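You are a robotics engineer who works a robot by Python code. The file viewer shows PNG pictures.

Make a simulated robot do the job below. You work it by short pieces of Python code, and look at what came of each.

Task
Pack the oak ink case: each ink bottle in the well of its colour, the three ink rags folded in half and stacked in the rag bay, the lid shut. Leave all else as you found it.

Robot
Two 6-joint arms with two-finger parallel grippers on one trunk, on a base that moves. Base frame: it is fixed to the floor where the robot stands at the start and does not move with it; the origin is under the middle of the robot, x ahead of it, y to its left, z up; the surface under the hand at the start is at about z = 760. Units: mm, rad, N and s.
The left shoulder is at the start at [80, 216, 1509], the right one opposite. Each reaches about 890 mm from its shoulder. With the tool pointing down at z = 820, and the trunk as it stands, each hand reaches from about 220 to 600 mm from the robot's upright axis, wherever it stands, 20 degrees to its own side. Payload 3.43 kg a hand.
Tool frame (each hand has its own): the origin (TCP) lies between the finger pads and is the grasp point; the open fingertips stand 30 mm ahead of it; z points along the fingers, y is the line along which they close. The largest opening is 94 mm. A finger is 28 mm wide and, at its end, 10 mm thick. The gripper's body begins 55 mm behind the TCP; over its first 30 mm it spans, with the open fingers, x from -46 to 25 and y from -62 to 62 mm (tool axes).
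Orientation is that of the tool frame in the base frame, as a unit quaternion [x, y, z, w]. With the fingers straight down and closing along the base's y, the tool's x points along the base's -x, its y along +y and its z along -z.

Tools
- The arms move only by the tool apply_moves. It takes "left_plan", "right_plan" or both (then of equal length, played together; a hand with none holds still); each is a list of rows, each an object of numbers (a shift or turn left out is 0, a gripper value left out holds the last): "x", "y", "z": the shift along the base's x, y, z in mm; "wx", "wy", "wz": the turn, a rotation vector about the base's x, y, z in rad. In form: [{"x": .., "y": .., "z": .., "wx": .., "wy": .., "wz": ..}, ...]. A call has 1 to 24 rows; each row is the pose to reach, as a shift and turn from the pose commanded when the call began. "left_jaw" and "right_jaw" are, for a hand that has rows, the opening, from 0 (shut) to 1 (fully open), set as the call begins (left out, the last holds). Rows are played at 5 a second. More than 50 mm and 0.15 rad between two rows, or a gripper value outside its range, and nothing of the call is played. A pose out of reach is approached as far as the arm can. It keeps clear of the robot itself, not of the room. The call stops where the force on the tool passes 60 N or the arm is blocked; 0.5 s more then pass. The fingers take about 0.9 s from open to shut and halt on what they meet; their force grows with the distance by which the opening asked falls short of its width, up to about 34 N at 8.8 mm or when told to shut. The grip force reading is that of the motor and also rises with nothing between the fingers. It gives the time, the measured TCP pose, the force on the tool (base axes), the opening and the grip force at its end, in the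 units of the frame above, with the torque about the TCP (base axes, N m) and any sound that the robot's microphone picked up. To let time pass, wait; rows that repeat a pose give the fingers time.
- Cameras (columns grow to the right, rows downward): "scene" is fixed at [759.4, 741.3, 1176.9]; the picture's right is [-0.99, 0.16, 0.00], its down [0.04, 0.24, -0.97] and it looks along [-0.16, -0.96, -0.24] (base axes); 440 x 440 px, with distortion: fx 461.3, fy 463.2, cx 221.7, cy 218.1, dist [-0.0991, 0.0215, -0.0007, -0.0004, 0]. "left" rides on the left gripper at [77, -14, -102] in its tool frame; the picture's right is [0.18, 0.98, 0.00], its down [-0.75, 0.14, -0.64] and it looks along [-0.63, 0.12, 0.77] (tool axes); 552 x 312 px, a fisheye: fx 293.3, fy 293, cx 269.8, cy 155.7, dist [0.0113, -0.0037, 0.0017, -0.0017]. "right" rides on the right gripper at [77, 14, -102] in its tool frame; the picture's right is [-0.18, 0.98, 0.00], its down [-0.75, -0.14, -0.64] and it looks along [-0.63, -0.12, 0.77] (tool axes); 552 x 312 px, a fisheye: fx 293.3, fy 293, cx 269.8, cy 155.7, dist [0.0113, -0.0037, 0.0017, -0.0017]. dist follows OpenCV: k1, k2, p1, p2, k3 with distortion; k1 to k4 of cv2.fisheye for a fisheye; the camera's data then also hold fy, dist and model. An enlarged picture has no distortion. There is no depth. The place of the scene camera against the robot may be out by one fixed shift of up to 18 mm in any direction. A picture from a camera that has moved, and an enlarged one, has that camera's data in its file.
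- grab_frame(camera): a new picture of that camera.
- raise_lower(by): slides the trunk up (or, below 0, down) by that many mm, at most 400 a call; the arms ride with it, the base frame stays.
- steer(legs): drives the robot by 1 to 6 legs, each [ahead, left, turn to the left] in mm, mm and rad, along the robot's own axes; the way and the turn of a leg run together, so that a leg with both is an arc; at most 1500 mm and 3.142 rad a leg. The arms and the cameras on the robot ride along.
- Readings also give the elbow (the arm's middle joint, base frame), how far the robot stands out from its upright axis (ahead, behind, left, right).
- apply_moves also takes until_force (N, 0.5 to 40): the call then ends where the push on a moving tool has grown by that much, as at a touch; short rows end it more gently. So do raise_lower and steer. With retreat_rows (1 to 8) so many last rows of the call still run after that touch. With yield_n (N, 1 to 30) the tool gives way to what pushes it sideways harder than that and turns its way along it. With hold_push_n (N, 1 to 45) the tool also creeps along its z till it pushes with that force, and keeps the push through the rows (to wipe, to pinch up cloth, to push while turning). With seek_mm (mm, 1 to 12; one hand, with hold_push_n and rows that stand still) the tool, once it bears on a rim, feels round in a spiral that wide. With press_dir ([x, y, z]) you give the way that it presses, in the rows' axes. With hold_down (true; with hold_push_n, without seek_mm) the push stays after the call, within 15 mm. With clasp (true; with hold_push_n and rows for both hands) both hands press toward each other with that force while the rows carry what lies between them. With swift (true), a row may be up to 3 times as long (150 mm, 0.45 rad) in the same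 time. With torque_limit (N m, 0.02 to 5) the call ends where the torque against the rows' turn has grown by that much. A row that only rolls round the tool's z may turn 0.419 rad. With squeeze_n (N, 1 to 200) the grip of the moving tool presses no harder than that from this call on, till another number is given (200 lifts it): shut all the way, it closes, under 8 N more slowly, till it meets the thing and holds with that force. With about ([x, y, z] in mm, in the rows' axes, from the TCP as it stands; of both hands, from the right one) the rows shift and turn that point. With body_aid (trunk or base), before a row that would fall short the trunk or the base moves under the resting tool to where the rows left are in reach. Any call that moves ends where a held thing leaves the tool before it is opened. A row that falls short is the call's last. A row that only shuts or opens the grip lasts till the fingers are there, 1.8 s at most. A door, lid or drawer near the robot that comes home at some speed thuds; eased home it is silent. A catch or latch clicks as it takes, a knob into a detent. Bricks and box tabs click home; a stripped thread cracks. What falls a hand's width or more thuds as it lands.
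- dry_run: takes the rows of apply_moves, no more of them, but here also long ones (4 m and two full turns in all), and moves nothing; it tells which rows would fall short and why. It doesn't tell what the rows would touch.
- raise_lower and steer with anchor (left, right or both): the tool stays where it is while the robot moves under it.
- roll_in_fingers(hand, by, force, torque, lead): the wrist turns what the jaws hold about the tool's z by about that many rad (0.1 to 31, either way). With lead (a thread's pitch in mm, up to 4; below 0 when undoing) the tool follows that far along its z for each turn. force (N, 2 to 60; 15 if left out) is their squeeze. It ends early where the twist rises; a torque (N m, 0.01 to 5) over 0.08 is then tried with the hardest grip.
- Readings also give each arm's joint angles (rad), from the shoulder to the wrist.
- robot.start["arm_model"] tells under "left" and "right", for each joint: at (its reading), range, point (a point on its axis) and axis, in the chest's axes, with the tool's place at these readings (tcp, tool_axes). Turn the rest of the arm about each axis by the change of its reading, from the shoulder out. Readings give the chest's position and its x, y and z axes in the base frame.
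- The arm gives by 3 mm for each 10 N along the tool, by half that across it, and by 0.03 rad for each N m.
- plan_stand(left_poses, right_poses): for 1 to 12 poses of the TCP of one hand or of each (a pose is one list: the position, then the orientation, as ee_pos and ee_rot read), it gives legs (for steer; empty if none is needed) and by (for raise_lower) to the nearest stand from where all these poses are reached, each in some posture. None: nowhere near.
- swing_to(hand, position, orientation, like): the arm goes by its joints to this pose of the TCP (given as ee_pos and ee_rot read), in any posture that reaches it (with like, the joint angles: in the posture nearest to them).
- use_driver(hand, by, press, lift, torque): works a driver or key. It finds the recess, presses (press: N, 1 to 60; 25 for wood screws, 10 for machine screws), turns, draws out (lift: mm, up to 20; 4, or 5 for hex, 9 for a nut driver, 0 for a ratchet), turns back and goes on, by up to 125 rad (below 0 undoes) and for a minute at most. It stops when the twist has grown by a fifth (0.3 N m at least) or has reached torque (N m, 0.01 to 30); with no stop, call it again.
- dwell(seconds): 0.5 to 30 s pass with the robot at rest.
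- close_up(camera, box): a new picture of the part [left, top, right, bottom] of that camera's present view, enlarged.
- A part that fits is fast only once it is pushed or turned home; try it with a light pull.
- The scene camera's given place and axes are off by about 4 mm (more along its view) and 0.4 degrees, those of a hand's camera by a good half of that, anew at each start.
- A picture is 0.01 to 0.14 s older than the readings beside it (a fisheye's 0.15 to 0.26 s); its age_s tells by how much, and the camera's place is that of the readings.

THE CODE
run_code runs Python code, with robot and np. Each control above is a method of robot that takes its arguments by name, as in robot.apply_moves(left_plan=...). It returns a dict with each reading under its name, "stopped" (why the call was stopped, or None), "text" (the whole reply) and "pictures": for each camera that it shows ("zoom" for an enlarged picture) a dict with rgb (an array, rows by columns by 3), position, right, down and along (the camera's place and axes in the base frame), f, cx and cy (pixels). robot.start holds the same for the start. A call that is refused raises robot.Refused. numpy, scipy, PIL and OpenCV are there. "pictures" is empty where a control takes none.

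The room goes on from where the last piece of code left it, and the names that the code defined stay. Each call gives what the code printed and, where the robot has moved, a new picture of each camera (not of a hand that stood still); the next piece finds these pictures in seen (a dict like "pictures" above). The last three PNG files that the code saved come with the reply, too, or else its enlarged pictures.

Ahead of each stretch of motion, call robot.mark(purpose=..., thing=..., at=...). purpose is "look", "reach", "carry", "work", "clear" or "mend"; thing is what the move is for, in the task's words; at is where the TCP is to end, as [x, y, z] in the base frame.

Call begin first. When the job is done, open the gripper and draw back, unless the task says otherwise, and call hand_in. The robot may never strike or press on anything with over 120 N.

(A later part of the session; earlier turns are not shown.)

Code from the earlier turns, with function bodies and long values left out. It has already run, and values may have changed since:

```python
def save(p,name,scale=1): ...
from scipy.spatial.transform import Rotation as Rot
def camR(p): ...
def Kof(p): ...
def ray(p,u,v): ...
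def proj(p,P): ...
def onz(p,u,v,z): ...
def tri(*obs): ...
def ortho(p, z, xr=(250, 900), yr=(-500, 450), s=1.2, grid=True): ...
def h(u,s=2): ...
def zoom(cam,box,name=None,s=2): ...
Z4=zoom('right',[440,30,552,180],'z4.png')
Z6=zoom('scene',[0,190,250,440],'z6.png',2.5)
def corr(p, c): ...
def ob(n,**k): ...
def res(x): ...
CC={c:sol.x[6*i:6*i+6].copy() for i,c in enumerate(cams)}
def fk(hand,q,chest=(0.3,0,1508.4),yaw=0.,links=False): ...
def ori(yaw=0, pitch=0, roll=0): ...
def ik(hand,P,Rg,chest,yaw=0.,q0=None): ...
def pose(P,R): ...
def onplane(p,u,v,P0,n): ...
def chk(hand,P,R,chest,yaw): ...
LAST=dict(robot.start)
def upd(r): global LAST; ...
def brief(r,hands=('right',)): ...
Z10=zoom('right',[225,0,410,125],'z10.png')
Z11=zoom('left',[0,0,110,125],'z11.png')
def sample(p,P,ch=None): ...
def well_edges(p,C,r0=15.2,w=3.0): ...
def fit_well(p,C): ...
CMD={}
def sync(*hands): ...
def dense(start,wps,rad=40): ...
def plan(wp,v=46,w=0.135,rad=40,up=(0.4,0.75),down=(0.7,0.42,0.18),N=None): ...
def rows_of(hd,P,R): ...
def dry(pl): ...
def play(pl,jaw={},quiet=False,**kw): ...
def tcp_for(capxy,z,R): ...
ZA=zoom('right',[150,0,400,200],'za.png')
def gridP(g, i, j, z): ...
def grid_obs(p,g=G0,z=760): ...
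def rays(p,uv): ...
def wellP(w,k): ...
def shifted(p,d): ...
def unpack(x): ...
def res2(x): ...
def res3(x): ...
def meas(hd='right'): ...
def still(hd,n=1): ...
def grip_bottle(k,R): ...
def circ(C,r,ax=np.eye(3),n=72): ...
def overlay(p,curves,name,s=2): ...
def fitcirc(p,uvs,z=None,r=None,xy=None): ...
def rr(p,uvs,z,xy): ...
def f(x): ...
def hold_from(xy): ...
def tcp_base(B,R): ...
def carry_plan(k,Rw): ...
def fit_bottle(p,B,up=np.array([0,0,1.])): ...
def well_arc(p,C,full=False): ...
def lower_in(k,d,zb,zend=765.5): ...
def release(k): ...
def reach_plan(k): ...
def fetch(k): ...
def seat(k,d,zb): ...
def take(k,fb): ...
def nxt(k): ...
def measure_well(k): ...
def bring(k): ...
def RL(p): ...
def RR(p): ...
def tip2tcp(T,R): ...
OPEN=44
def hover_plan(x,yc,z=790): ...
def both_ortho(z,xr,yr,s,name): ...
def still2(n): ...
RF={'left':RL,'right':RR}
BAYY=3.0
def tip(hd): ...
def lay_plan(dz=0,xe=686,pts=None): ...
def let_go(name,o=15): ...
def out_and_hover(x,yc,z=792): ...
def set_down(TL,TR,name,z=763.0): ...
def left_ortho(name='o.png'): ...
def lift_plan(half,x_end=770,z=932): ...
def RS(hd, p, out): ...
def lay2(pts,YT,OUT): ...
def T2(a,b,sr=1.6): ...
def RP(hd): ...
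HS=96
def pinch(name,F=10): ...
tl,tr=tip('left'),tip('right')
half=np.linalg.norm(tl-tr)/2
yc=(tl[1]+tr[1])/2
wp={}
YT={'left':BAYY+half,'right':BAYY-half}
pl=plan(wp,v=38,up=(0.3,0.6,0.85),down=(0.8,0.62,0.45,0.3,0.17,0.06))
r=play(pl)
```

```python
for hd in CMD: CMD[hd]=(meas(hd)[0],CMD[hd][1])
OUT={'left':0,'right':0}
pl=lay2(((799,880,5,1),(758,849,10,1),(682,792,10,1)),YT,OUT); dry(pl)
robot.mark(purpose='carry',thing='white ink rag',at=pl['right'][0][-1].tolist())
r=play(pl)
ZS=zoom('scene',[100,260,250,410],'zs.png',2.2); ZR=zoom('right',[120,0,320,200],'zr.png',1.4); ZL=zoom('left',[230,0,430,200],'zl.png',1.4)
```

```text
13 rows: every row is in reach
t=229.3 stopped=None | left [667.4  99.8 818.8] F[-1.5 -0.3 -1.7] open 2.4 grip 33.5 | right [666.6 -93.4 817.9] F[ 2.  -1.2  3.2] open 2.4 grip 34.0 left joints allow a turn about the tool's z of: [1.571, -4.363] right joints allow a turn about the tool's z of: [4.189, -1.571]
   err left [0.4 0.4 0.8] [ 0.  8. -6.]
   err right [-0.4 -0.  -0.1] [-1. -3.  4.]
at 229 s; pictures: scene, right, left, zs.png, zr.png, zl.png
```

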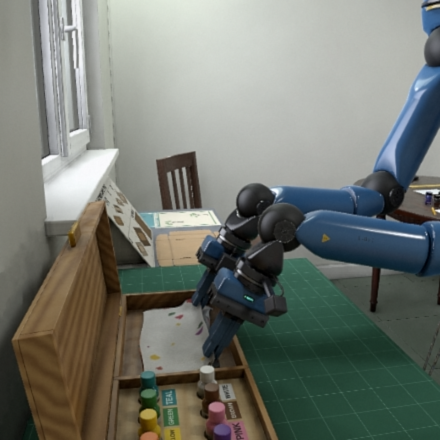

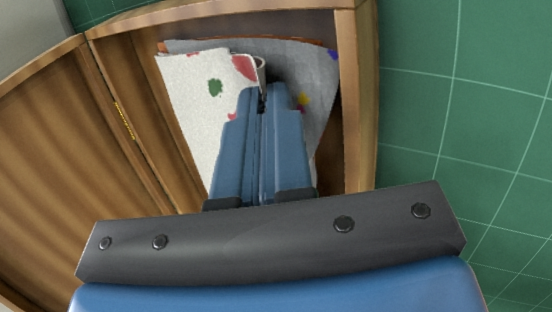

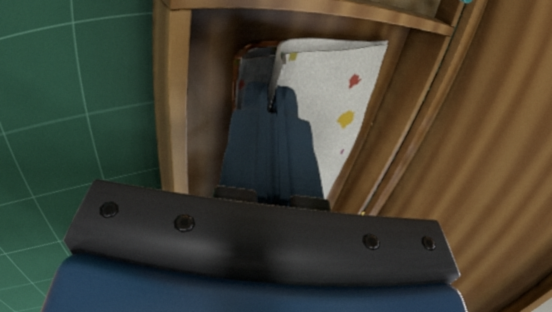

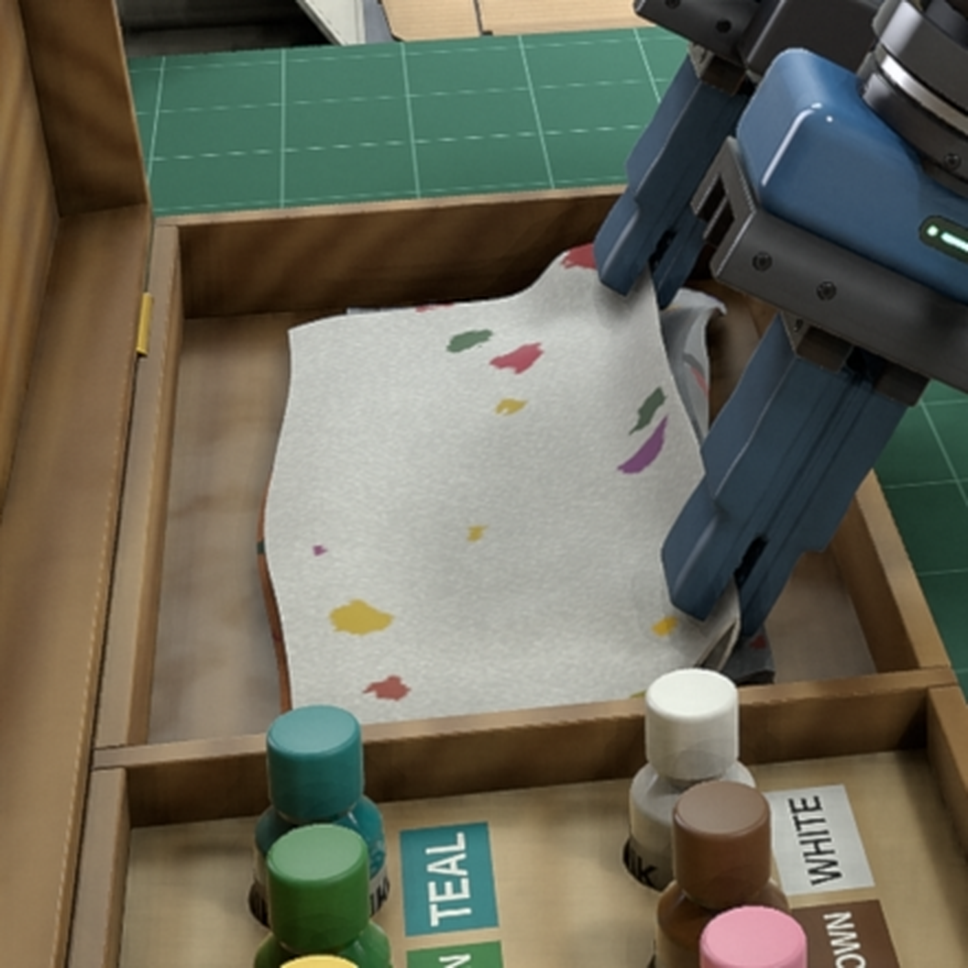

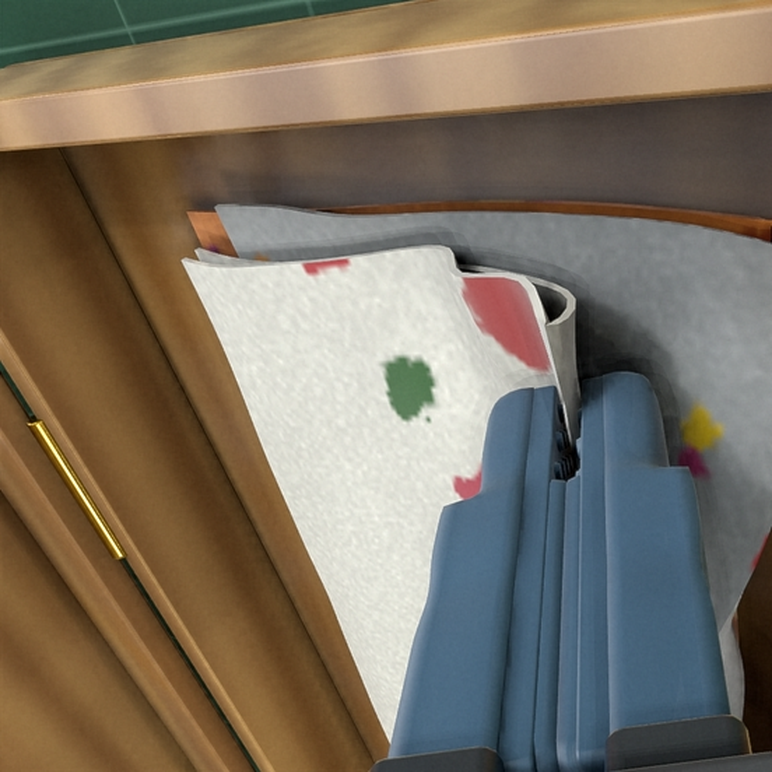

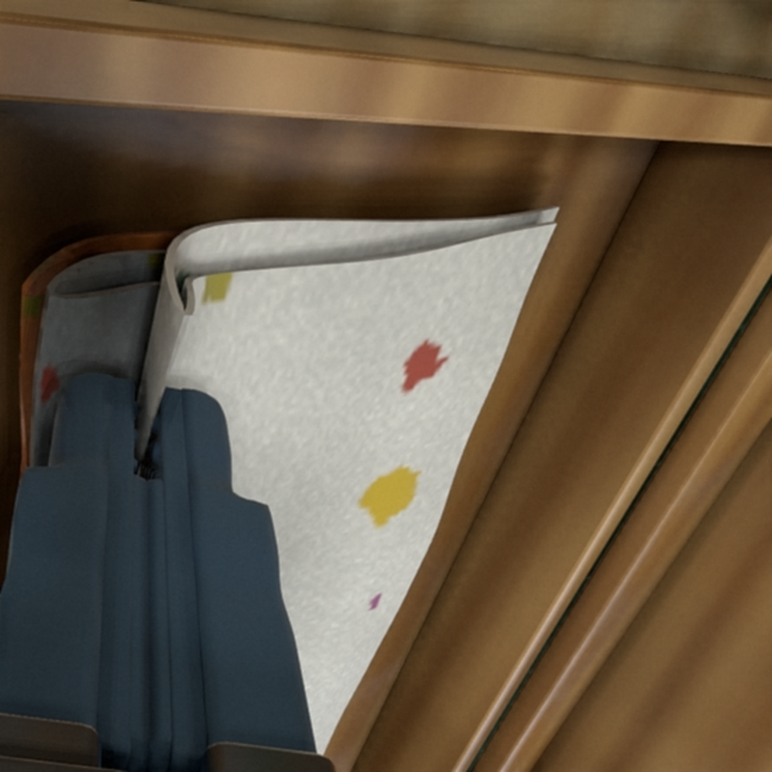

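```python
let_go('white ink rag')
TAB=np.array([869.,119,1013]); PIV=np.array([4.,0,24]); Rl=ori(0,38)
G=TAB-Rl.apply(PIV); pre=G-Rl.apply([0,0,48])
PL,RLc=CMD['left']; PR,RRc=CMD['right']
aL=PL-RLc.apply([0,0,55]); aR=PR-RRc.apply([0,0,55])
wpL=[(aL,RLc,20),([690,112,1040],ori(0,36,-35),80),(pre,Rl)]
wpR=[(aR,RRc,20),([520,-200,900],RR(28))]
pl=plan({'left':wpL,'right':wpR},v=42,w=0.14,up=(0.3,0.6)); dry(pl)
# the right hand leaves as fast as the left at first
n=len(pl['left'][0]); pr=plan({'right':wpR},v=30,up=(0.4,0.8))['right']; m=len(pr[0]); idx=[min(i,m-1) for i in range(n)]
pl['right']=(pr[0][idx],pr[1][idx]); dry(pl); print(np.c_[pl['left'][0],pl['right'][0]])
robot.mark(purpose='reach',thing='lid',at=pre.tolist())
r=play(pl)
ZS=zoom('scene',[100,270,260,400],'zs.png',2.2); ZL=zoom('left',[190,0,350,140],'zl.png',2); ZT2=zoom('scene',[45,200,105,260],'zt.png',2)
```

```text
t=230.1 stopped=None | left [667.7  99.9 819.7] F[-1.3 -0.4 -0.8] open 15.4 grip 0.0 | right [666.9 -93.4 818.3] F[ 1.5 -1.3  2.8] open 15.4 grip 0.0 left joints allow a turn about the tool's z of: [1.571, -4.363] right joints allow a turn about the tool's z of: [4.189, -1.571]
   err left [0.7 0.5 1.7] [ 0.  8. -6.]
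   err right [-0.1 -0.   0.3] [-1. -3.  4.]
17 rows: every row is in reach
17 rows: every row is in reach
[[ 661.    99.4  828.5  661.2  -93.4  828. ]
 [ 648.9   99.4  849.4  649.7  -93.4  847.9]
 [ 643.6  100.3  877.9  631.2 -101.3  867.3]
 [ 649.6  101.9  900.6  610.1 -119.6  874.1]
 [ 656.7  103.7  924.9  589.1 -138.3  880.1]
 [ 663.7  105.4  949.2  568.1 -157.1  886.2]
 [ 671.   107.2  973.1  547.1 -175.8  892.2]
 [ 680.1  108.8  993.9  532.4 -188.9  896.4]
 [ 691.4  110.3 1011.4  524.  -196.4  898.9]
 [ 706.5  111.8 1027.8  520.6 -199.4  899.8]
 [ 730.8  113.8 1044.6  520.  -200.   900. ]
 [ 758.6  115.5 1055.8  520.  -200.   900. ]
 [ 788.8  117.  1063.1  520.  -200.   900. ]
 [ 810.   118.1 1068.   520.  -200.   900. ]
 [ 822.1  118.7 1070.9  520.  -200.   900. ]
 [ 826.9  119.  1072.   520.  -200.   900. ]
 [ 827.8  119.  1072.2  520.  -200.   900. ]]
t=234.1 stopped=None | left [ 828.   118.8 1073.8] F[-1.5  1.7  0.6] open 15.4 grip 0.0 | right [ 519.9 -200.4  900.2] F[ 1.9 -0.2  4.3] open 15.4 grip 0.0 left joints allow a turn about the tool's z of: [3.142, -2.793] right joints allow a turn about the tool's z of: [4.538, -1.396]
   err left [ 0.2 -0.2  1.6] [-1.  1. -4.]
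   err right [-0.1 -0.4  0.2] [ 1. -6.  8.]
at 234 s; pictures: scene, right, left, zs.png, zl.png, zt.png
```

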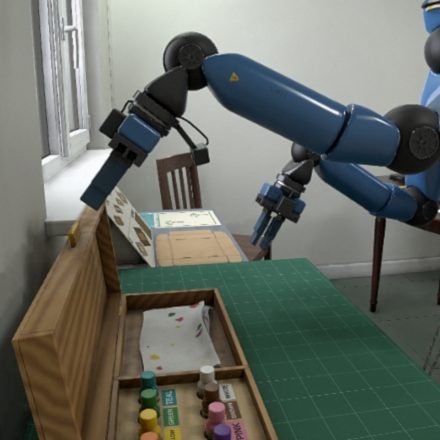

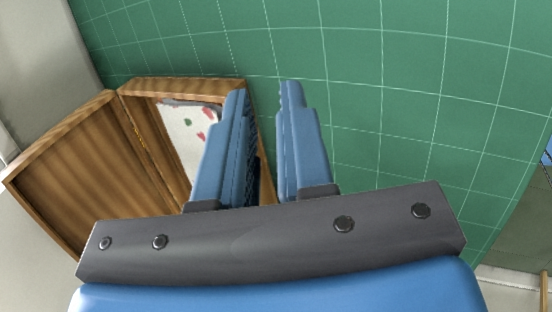

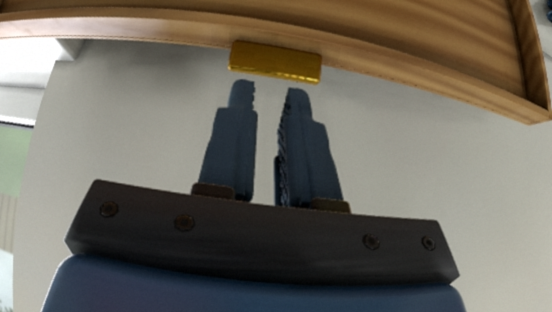

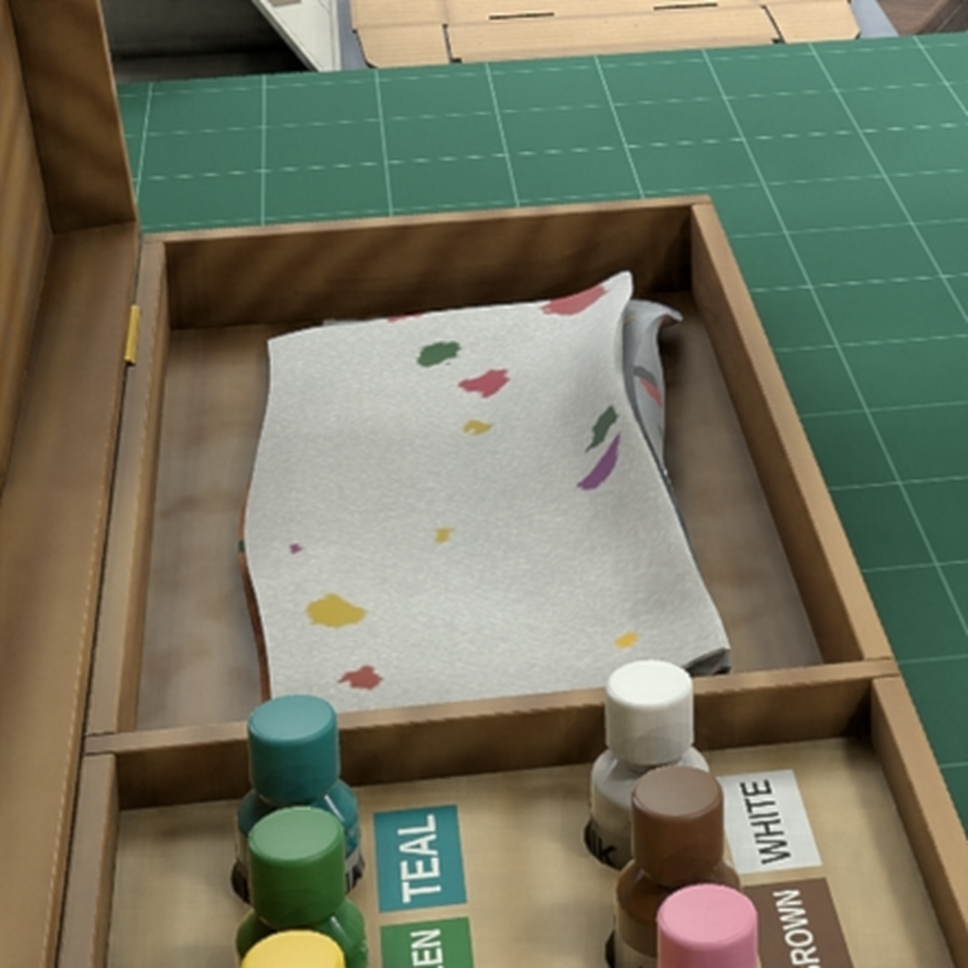

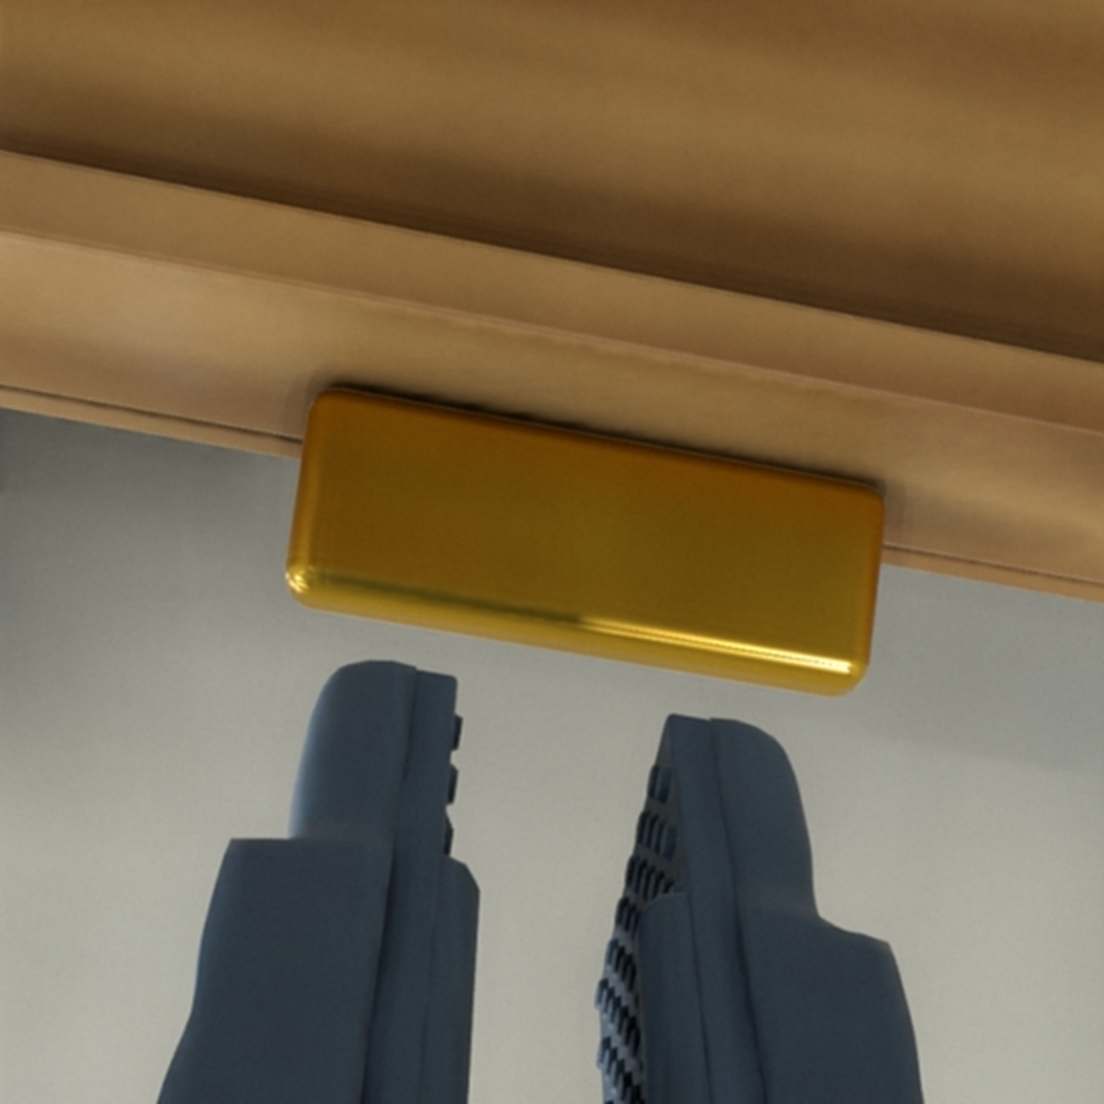

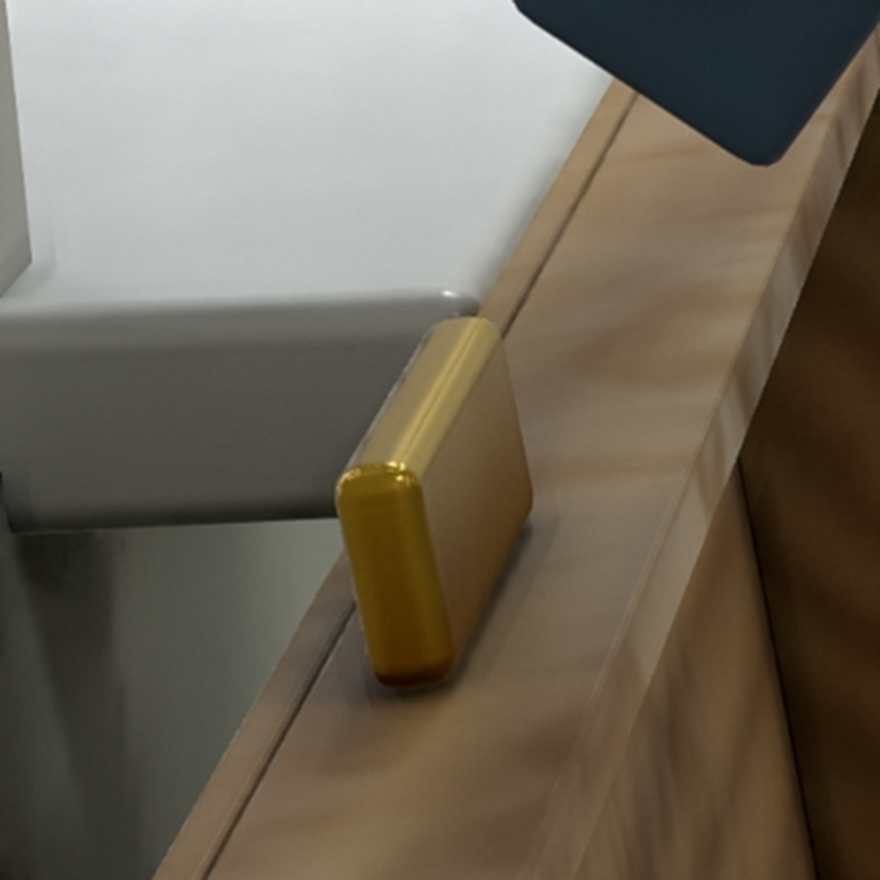

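```python
ZLt=corr(ZL,CC['left']); ZTc=corr(ZT2,CC['scene'])
ZK=zoom('scene',[175,292,235,382],'zk.png',2.2); ZR=zoom('right',[150,80,240,170],'zr.png',1.8)
ZSc=corr(ZS,CC['scene']); save(ortho(ZSc,777,(620,840),(-170,170),3),'o.png')
print('tab base L',tri((ZLt,h(882),h(490)),(ZTc,h(452),h(675))))
print('tab base R',tri((ZLt,h(318),h(392)),(ZTc,h(532),h(508))))
print('tab top L',tri((ZLt,h(862),h(672)),(ZTc,h(412),h(470))))
print('tab top R',tri((ZLt,h(290),h(575)),(ZTc,h(497),h(326))))
```

```text
tab base L (array([864.6, 149.5, 998.7]), [0.1, 0.1])
tab base R (array([865.5,  91.5, 998.7]), [0.4, 0.4])
tab top L (array([ 866.6,  149.4, 1018.5]), [0.0, 0.0])
tab top R (array([ 867.4,   91.5, 1017.8]), [0.4, 0.4])
at 234 s; pictures: zk.png, zr.png, o.png
```

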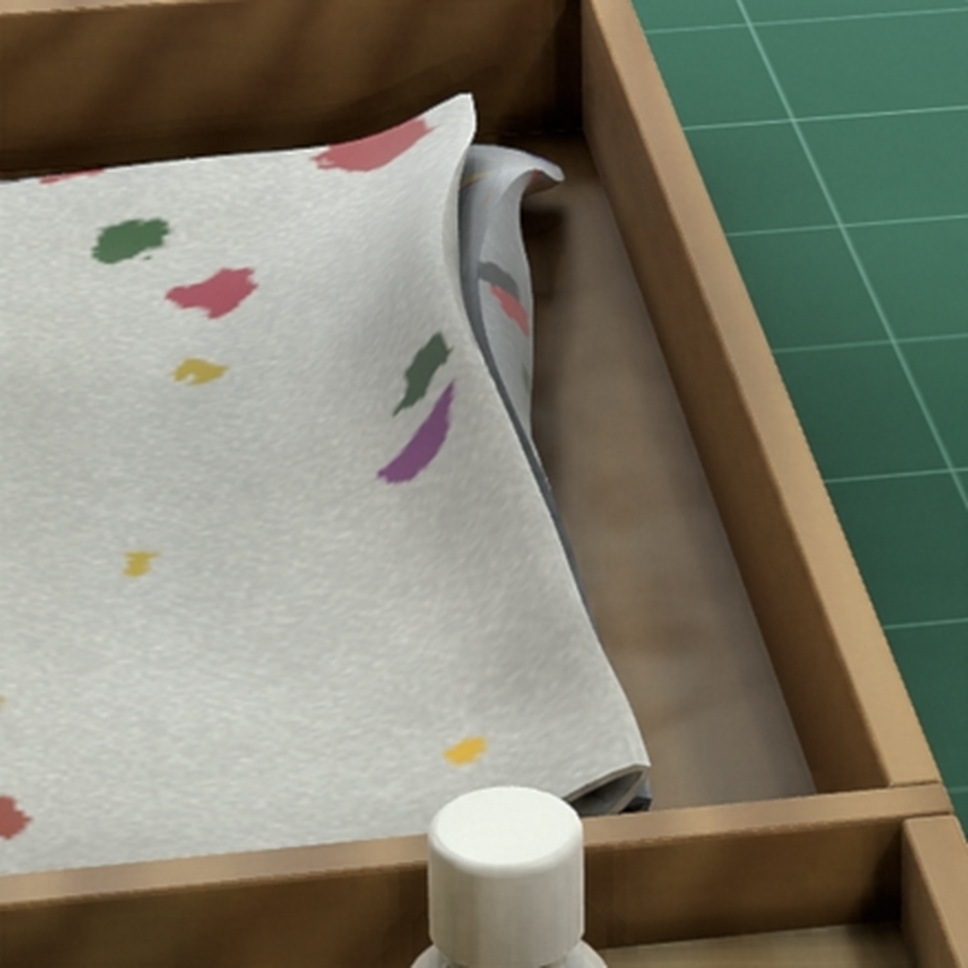

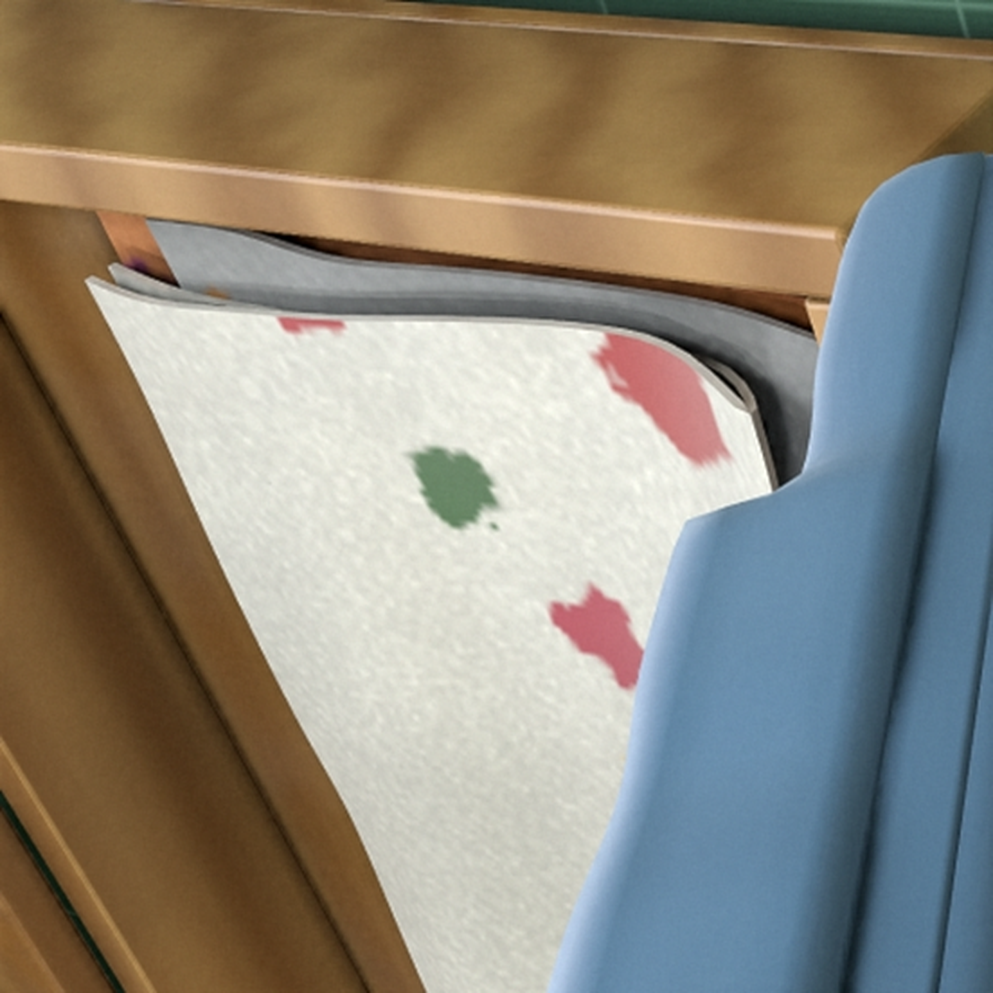

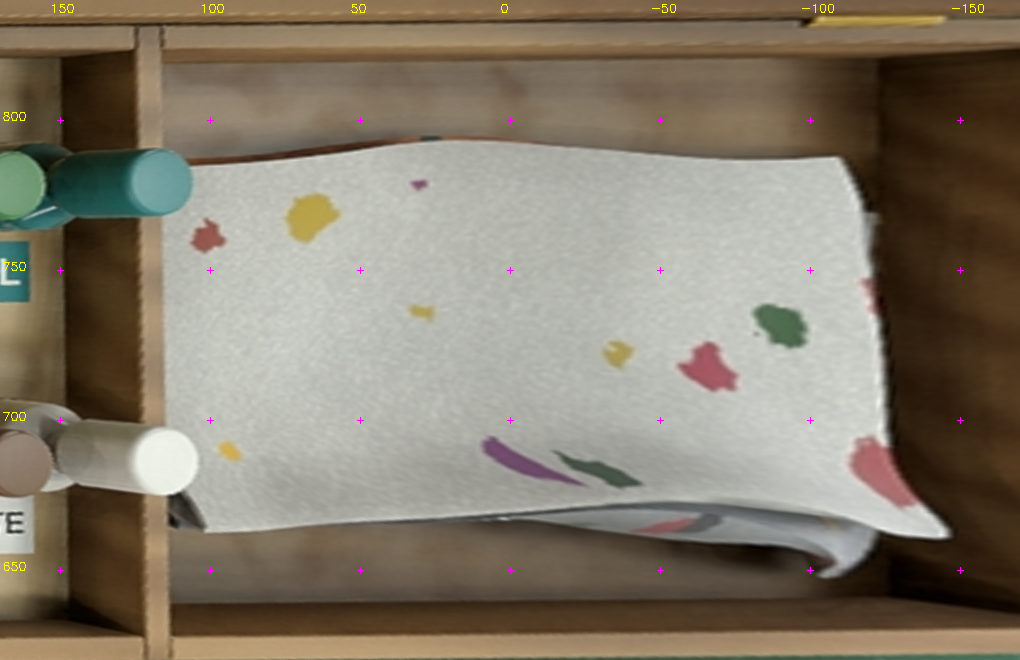

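```python
Z10c=corr(Z10,CC['right']);Z4c=corr(Z4,CC['right']);Z11c=corr(Z11,CC['left']);ZAc=corr(ZA,CC['right']);Z6c=corr(Z6,CC['scene'])
print(tri((Z10c,h(415),h(964)),(Z4c,h(558),h(872)),(Z11c,h(463),h(955))))
print(tri((Z10c,h(538),h(998)),(Z4c,h(678),h(857)),(Z11c,h(608),h(1018))))
print(tri((ZAc,h(922),h(87)),(Z6c,h(549,2.5),h(497,2.5))),tri((ZAc,h(1062),h(32)),(Z6c,h(546,2.5),h(535,2.5))))
for uv in ((0,232),(1100,430)): print('rim edge',onplane(ZLt,h(uv[0]),h(uv[1]),np.array([0,0,1000.3]),np.array([0,0,1.])))
TAB=np.array([870.5,120.3,1013]); HG=np.array([829.3,120.3,801.]); AX=np.array([-0.007,1,0]);AX/=np.linalg.norm(AX)
def lidpose(a,p0=38,p1=70,tot=96.2):
    Rr=Rot.from_rotvec(-AX*np.radians(a)); piv=HG+Rr.apply(TAB-HG); R=ori(0.4,p0+(p1-p0)*np.clip((a-25)/(tot-25),0,1)); return piv-R.apply(PIV),R,piv
ch=LAST['chest position']
for a in (0,20,40,60,80,96.2):
    P,R,pv=lidpose(a); print(a,pv,P,chk('left',P,R,ch,-0.01),'cam',P+R.apply([77,-14,-102]))
P0,Rr=CMD['left']; L=[lidpose(a) for a in np.linspace(0,96.2,17)]
print(robot.dry_run(left_plan=rows_of('left',np.array([l[0] for l in L]),Rot.concatenate([l[1] for l in L])))['text'])
```

```text
(array([824.6, 289.9, 804.5]), [0.6, 0.8, 0.4])
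(array([823.7, 329.5, 804.5]), [0.4, 0.1, 0.4])
(array([829.5, -88. , 801.6]), [0.2, 0.2]) (array([828.8, -48.3, 801.8]), [0.4, 0.4])
rim edge [ 849.2   63.1 1000.3]
rim edge [ 847.   165.  1000.3]
0 [ 870.5  120.3 1013. ] [ 858.9  120.2 1034.4] q [-0.12, 1.07, 0.71, -0.1, -1.13, 0.15] err 0.0 elbow [ 417.  162. 1164.] cam [ 735.5  105.4 1067.3]
20 [ 795.5  119.8 1014.3] [ 783.9  119.7 1035.7] q [-0.14, 0.79, 1.28, -0.1, -1.42, 0.14] err 0.0 elbow [ 365.  164. 1076.] cam [ 660.5  104.8 1068.7]
40 [724.6 119.3 989.9] [ 710.5  119.2 1009.7] q [-0.17, 0.51, 1.67, -0.13, -1.41, 0.16] err 0.0 elbow [ 289.  169. 1005.] cam [ 584.2  104.3 1028. ]
60 [666.3 118.9 942.7] [649.3 118.8 960.1] q [-0.21, 0.22, 1.86, -0.2, -1.16, 0.21] err 0.0 elbow [196. 182. 958.] cam [521.6 103.9 958.4]
80 [627.7 118.6 878.4] [608.2 118.5 892.9] q [-0.25, -0.0, 1.83, -0.34, -0.78, 0.37] err 0.0 elbow [120. 197. 941.] cam [482.3 103.6 871.3]
96.2 [614.1 118.5 819.1] [592.9 118.4 831. ] q [-0.27, -0.07, 1.64, -0.66, -0.44, 0.71] err 0.0 elbow [ 95. 204. 940.] cam [470.8 103.5 793.6]
every row is in reach
at 234 s; pictures: scene
```

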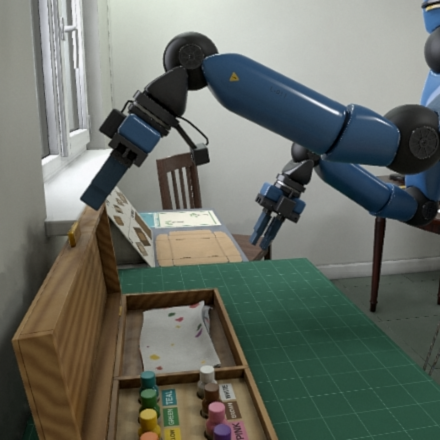

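```python
HG=np.array([828.2,120.3,801.5]); PIV=np.array([3.,0,24]); TAB=np.array([870.4,120.3,1013.3])
def lidpose(a,p0=38,p1=64,tot=96.):
    Rr=Rot.from_rotvec(-AX*np.radians(a)); piv=HG+Rr.apply(TAB-HG); R=ori(0.4,p0+(p1-p0)*np.clip((a-35)/(tot-35),0,1)); return piv-R.apply(PIV),R,piv
CMD['left']=(meas('left')[0],CMD['left'][1]); P0,R0_=CMD['left']; G,Rg,_=lidpose(0)
fs=(0.02,0.08,0.18,0.32,0.5,0.68,0.84,0.95,1)
robot.mark(purpose='reach',thing='lid',at=G.tolist())
r=play({'left':(np.array([P0+(G-P0)*f for f in fs]),Rot.concatenate([Rg]*len(fs)))},jaw={'left':78})
ZL=zoom('left',[160,20,380,200],'zl.png',1.6); ZT2=zoom('scene',[45,190,115,260],'zt.png',2)
```

```text
t=236.1 stopped=None | left [ 858.7  120.9 1033.5] F[1.  0.5 3.5] open 77.8 grip 0.1 left joints allow a turn about the tool's z of: [3.142, -2.793]
   err left [ 0.7  0.7 -0.6] [ 1.  5. -3.]
at 236 s; pictures: scene, left, zl.png, zt.png
```

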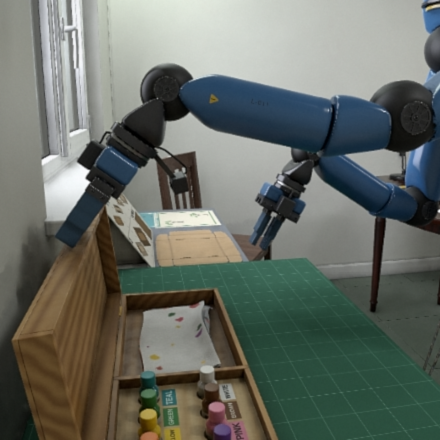

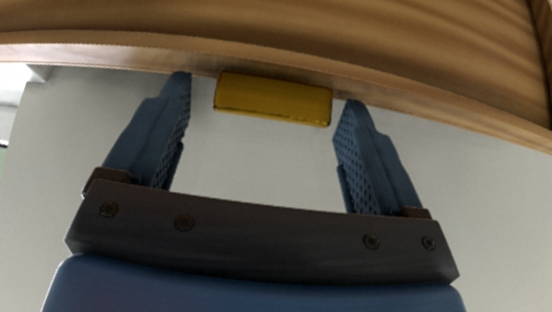

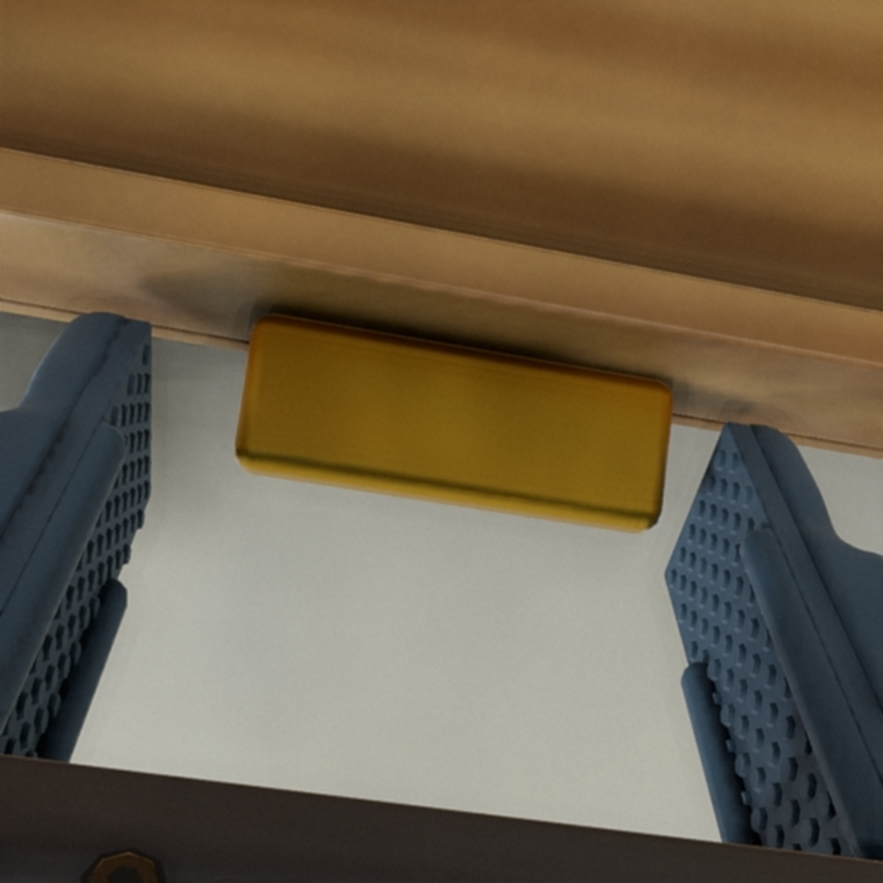

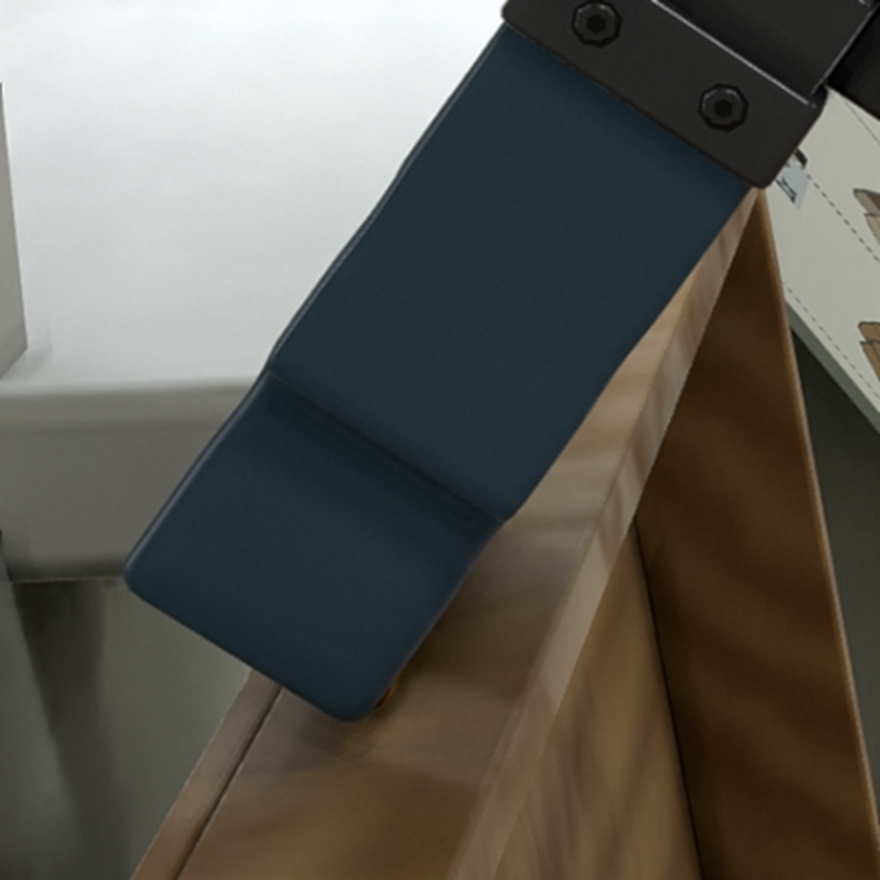

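```python
ZLt=corr(ZL,CC['left']); Pt,Rt=meas('left')
def tl(uv,zt): return Rt.inv().apply(onplane(ZLt,h(uv[0],1.6),h(uv[1],1.6),Pt+Rt.apply([0,0,zt]),Rt.apply([0,0,1]))-Pt)
f1,f2=tl((150,322),30),tl((722,425),30); print(f1,f2)
tb=[Rt.inv().apply(onplane(ZLt,h(u,1.6),h(v,1.6),np.array([866.,0,1008]),np.array([1,0,-0.1]))-Pt) for u,v in ((243,390),(668,450))]; print(tb)
dy=(tb[0][1]+tb[1][1])/2-(f1[1]+f2[1])/2; print('dy',dy); assert abs(dy)<5
P=CMD['left'][0]+[0,dy,0]; YSH=dy
robot.mark(purpose='work',thing='lid',at=P.tolist())
r=play({'left':(np.array([P]*6),Rot.concatenate([CMD['left'][1]]*6))},jaw={'left':0},squeeze_n=12)
```

```text
[ 13.3 -42.4  30. ] [12.7 37.6 30. ]
[array([  9. , -28.9,  23.6]), array([10. , 29.6, 25. ])]
dy 2.747740798439498
t=238.4 stopped=None | left [ 858.3  123.  1033.6] F[0.7 0.1 2. ] open 59.9 grip 10.4 left joints allow a turn about the tool's z of: [3.142, -2.793]
   err left [ 0.3  0.  -0.5] [-1.  5. -3.]
at 238 s; pictures: scene, left
```

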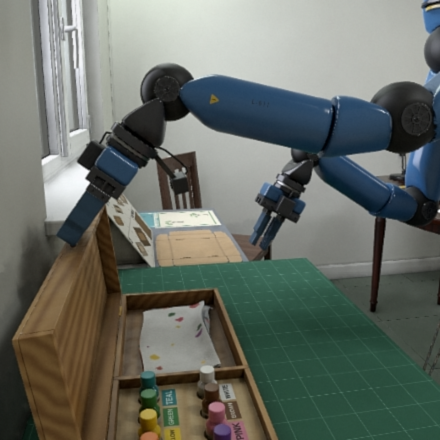

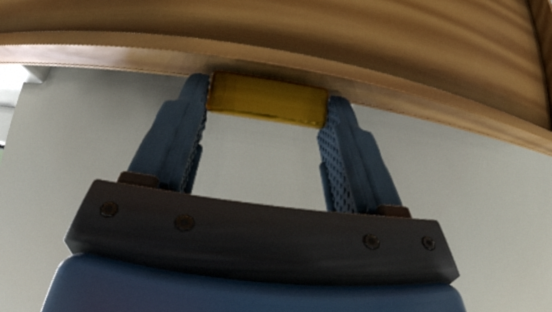

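```python
def arc(angs):
    L=[lidpose(a) for a in angs]; return {'left':(np.array([l[0]+[0,YSH,0] for l in L]),Rot.concatenate([l[1] for l in L]))}
robot.mark(purpose='work',thing='lid',at=(lidpose(96)[0]+[0,YSH,0]).tolist())
r=play(arc([1.5,5,10.5,17,24,31,38,45,51,56,59,60]))
ZL=zoom('left',[160,20,380,200],'zl.png',1.4); ZS=zoom('scene',[80,170,300,390],'zs.png',2.2)
```

```text
t=241.1 stopped=None | left [649.1 121.5 961.3] F[ 2.1 -1.5  0.4] open 59.9 grip 9.6 left joints allow a turn about the tool's z of: [3.142, -2.793]
   err left [-0.7 -0.  -0.8] [-1.  2. -1.]
at 241 s; pictures: scene, left, zl.png, zs.png
```

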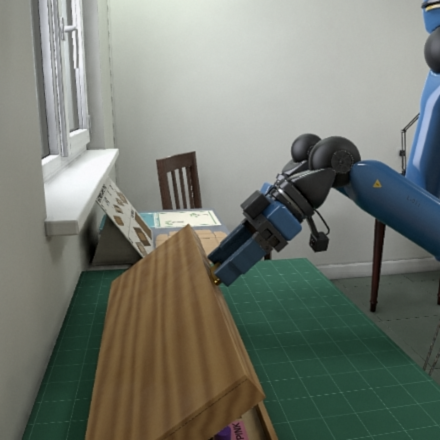

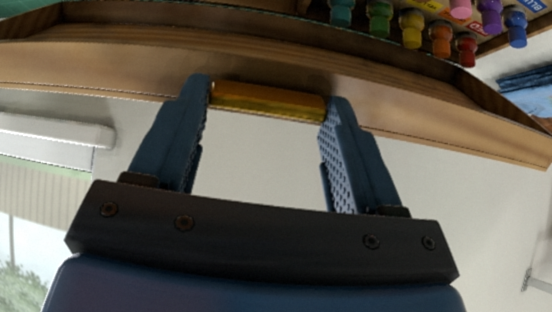

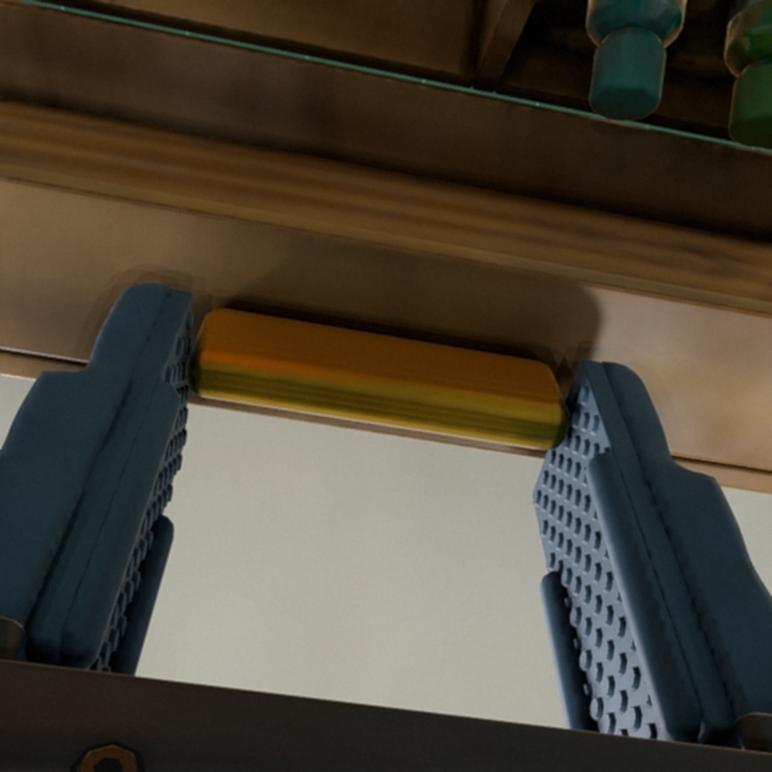

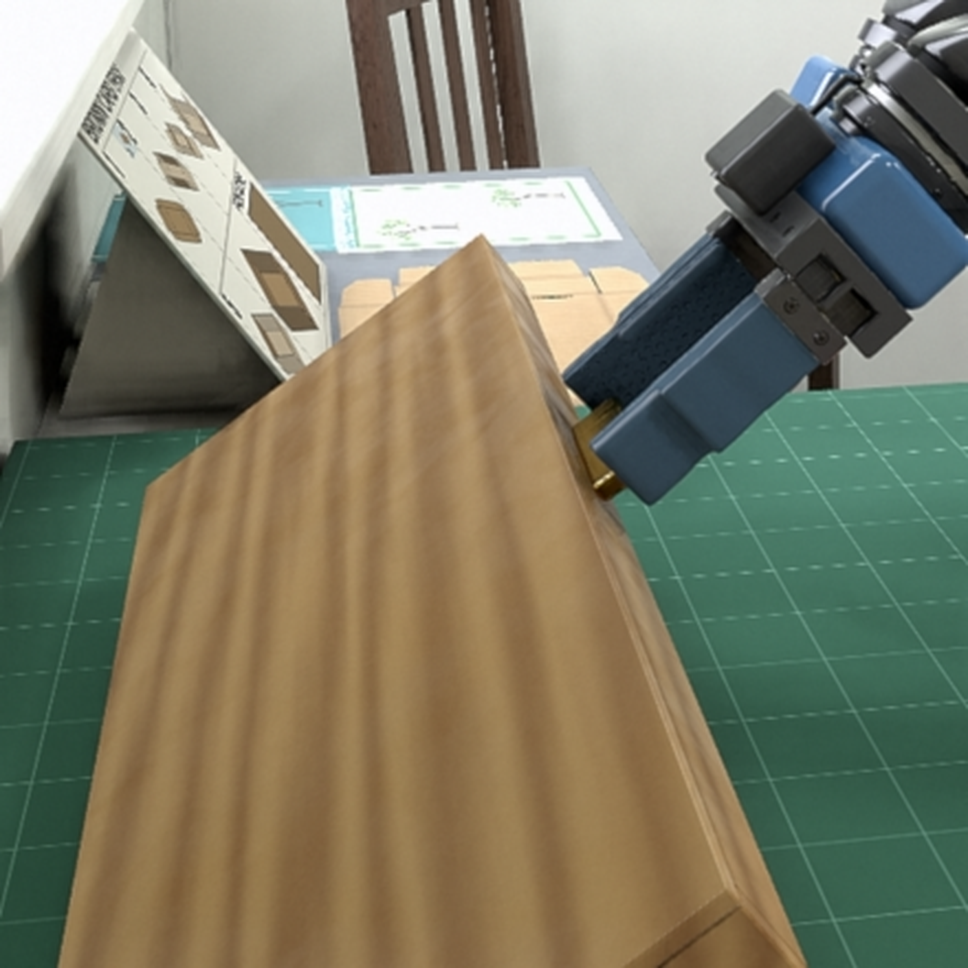

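```python
r=play(arc([62,66,71.5,77,82,86,89,91.2,92.8,94,95,95.8,96.4]))
ZL=zoom('left',[120,0,420,200],'zl.png',1.8); ZS=zoom('scene',[150,250,340,440],'zs.png',2.2)
```

```text
t=244.1 stopped=None | left [592.9 121.3 832.7] F[ 3.4 -1.8  1.1] open 59.9 grip 10.0 left joints allow a turn about the tool's z of: [3.491, -2.443]
   err left [ 0.1  0.2 -0.3] [-2.  3. -4.]
at 244 s; pictures: scene, left, zl.png, zs.png
```

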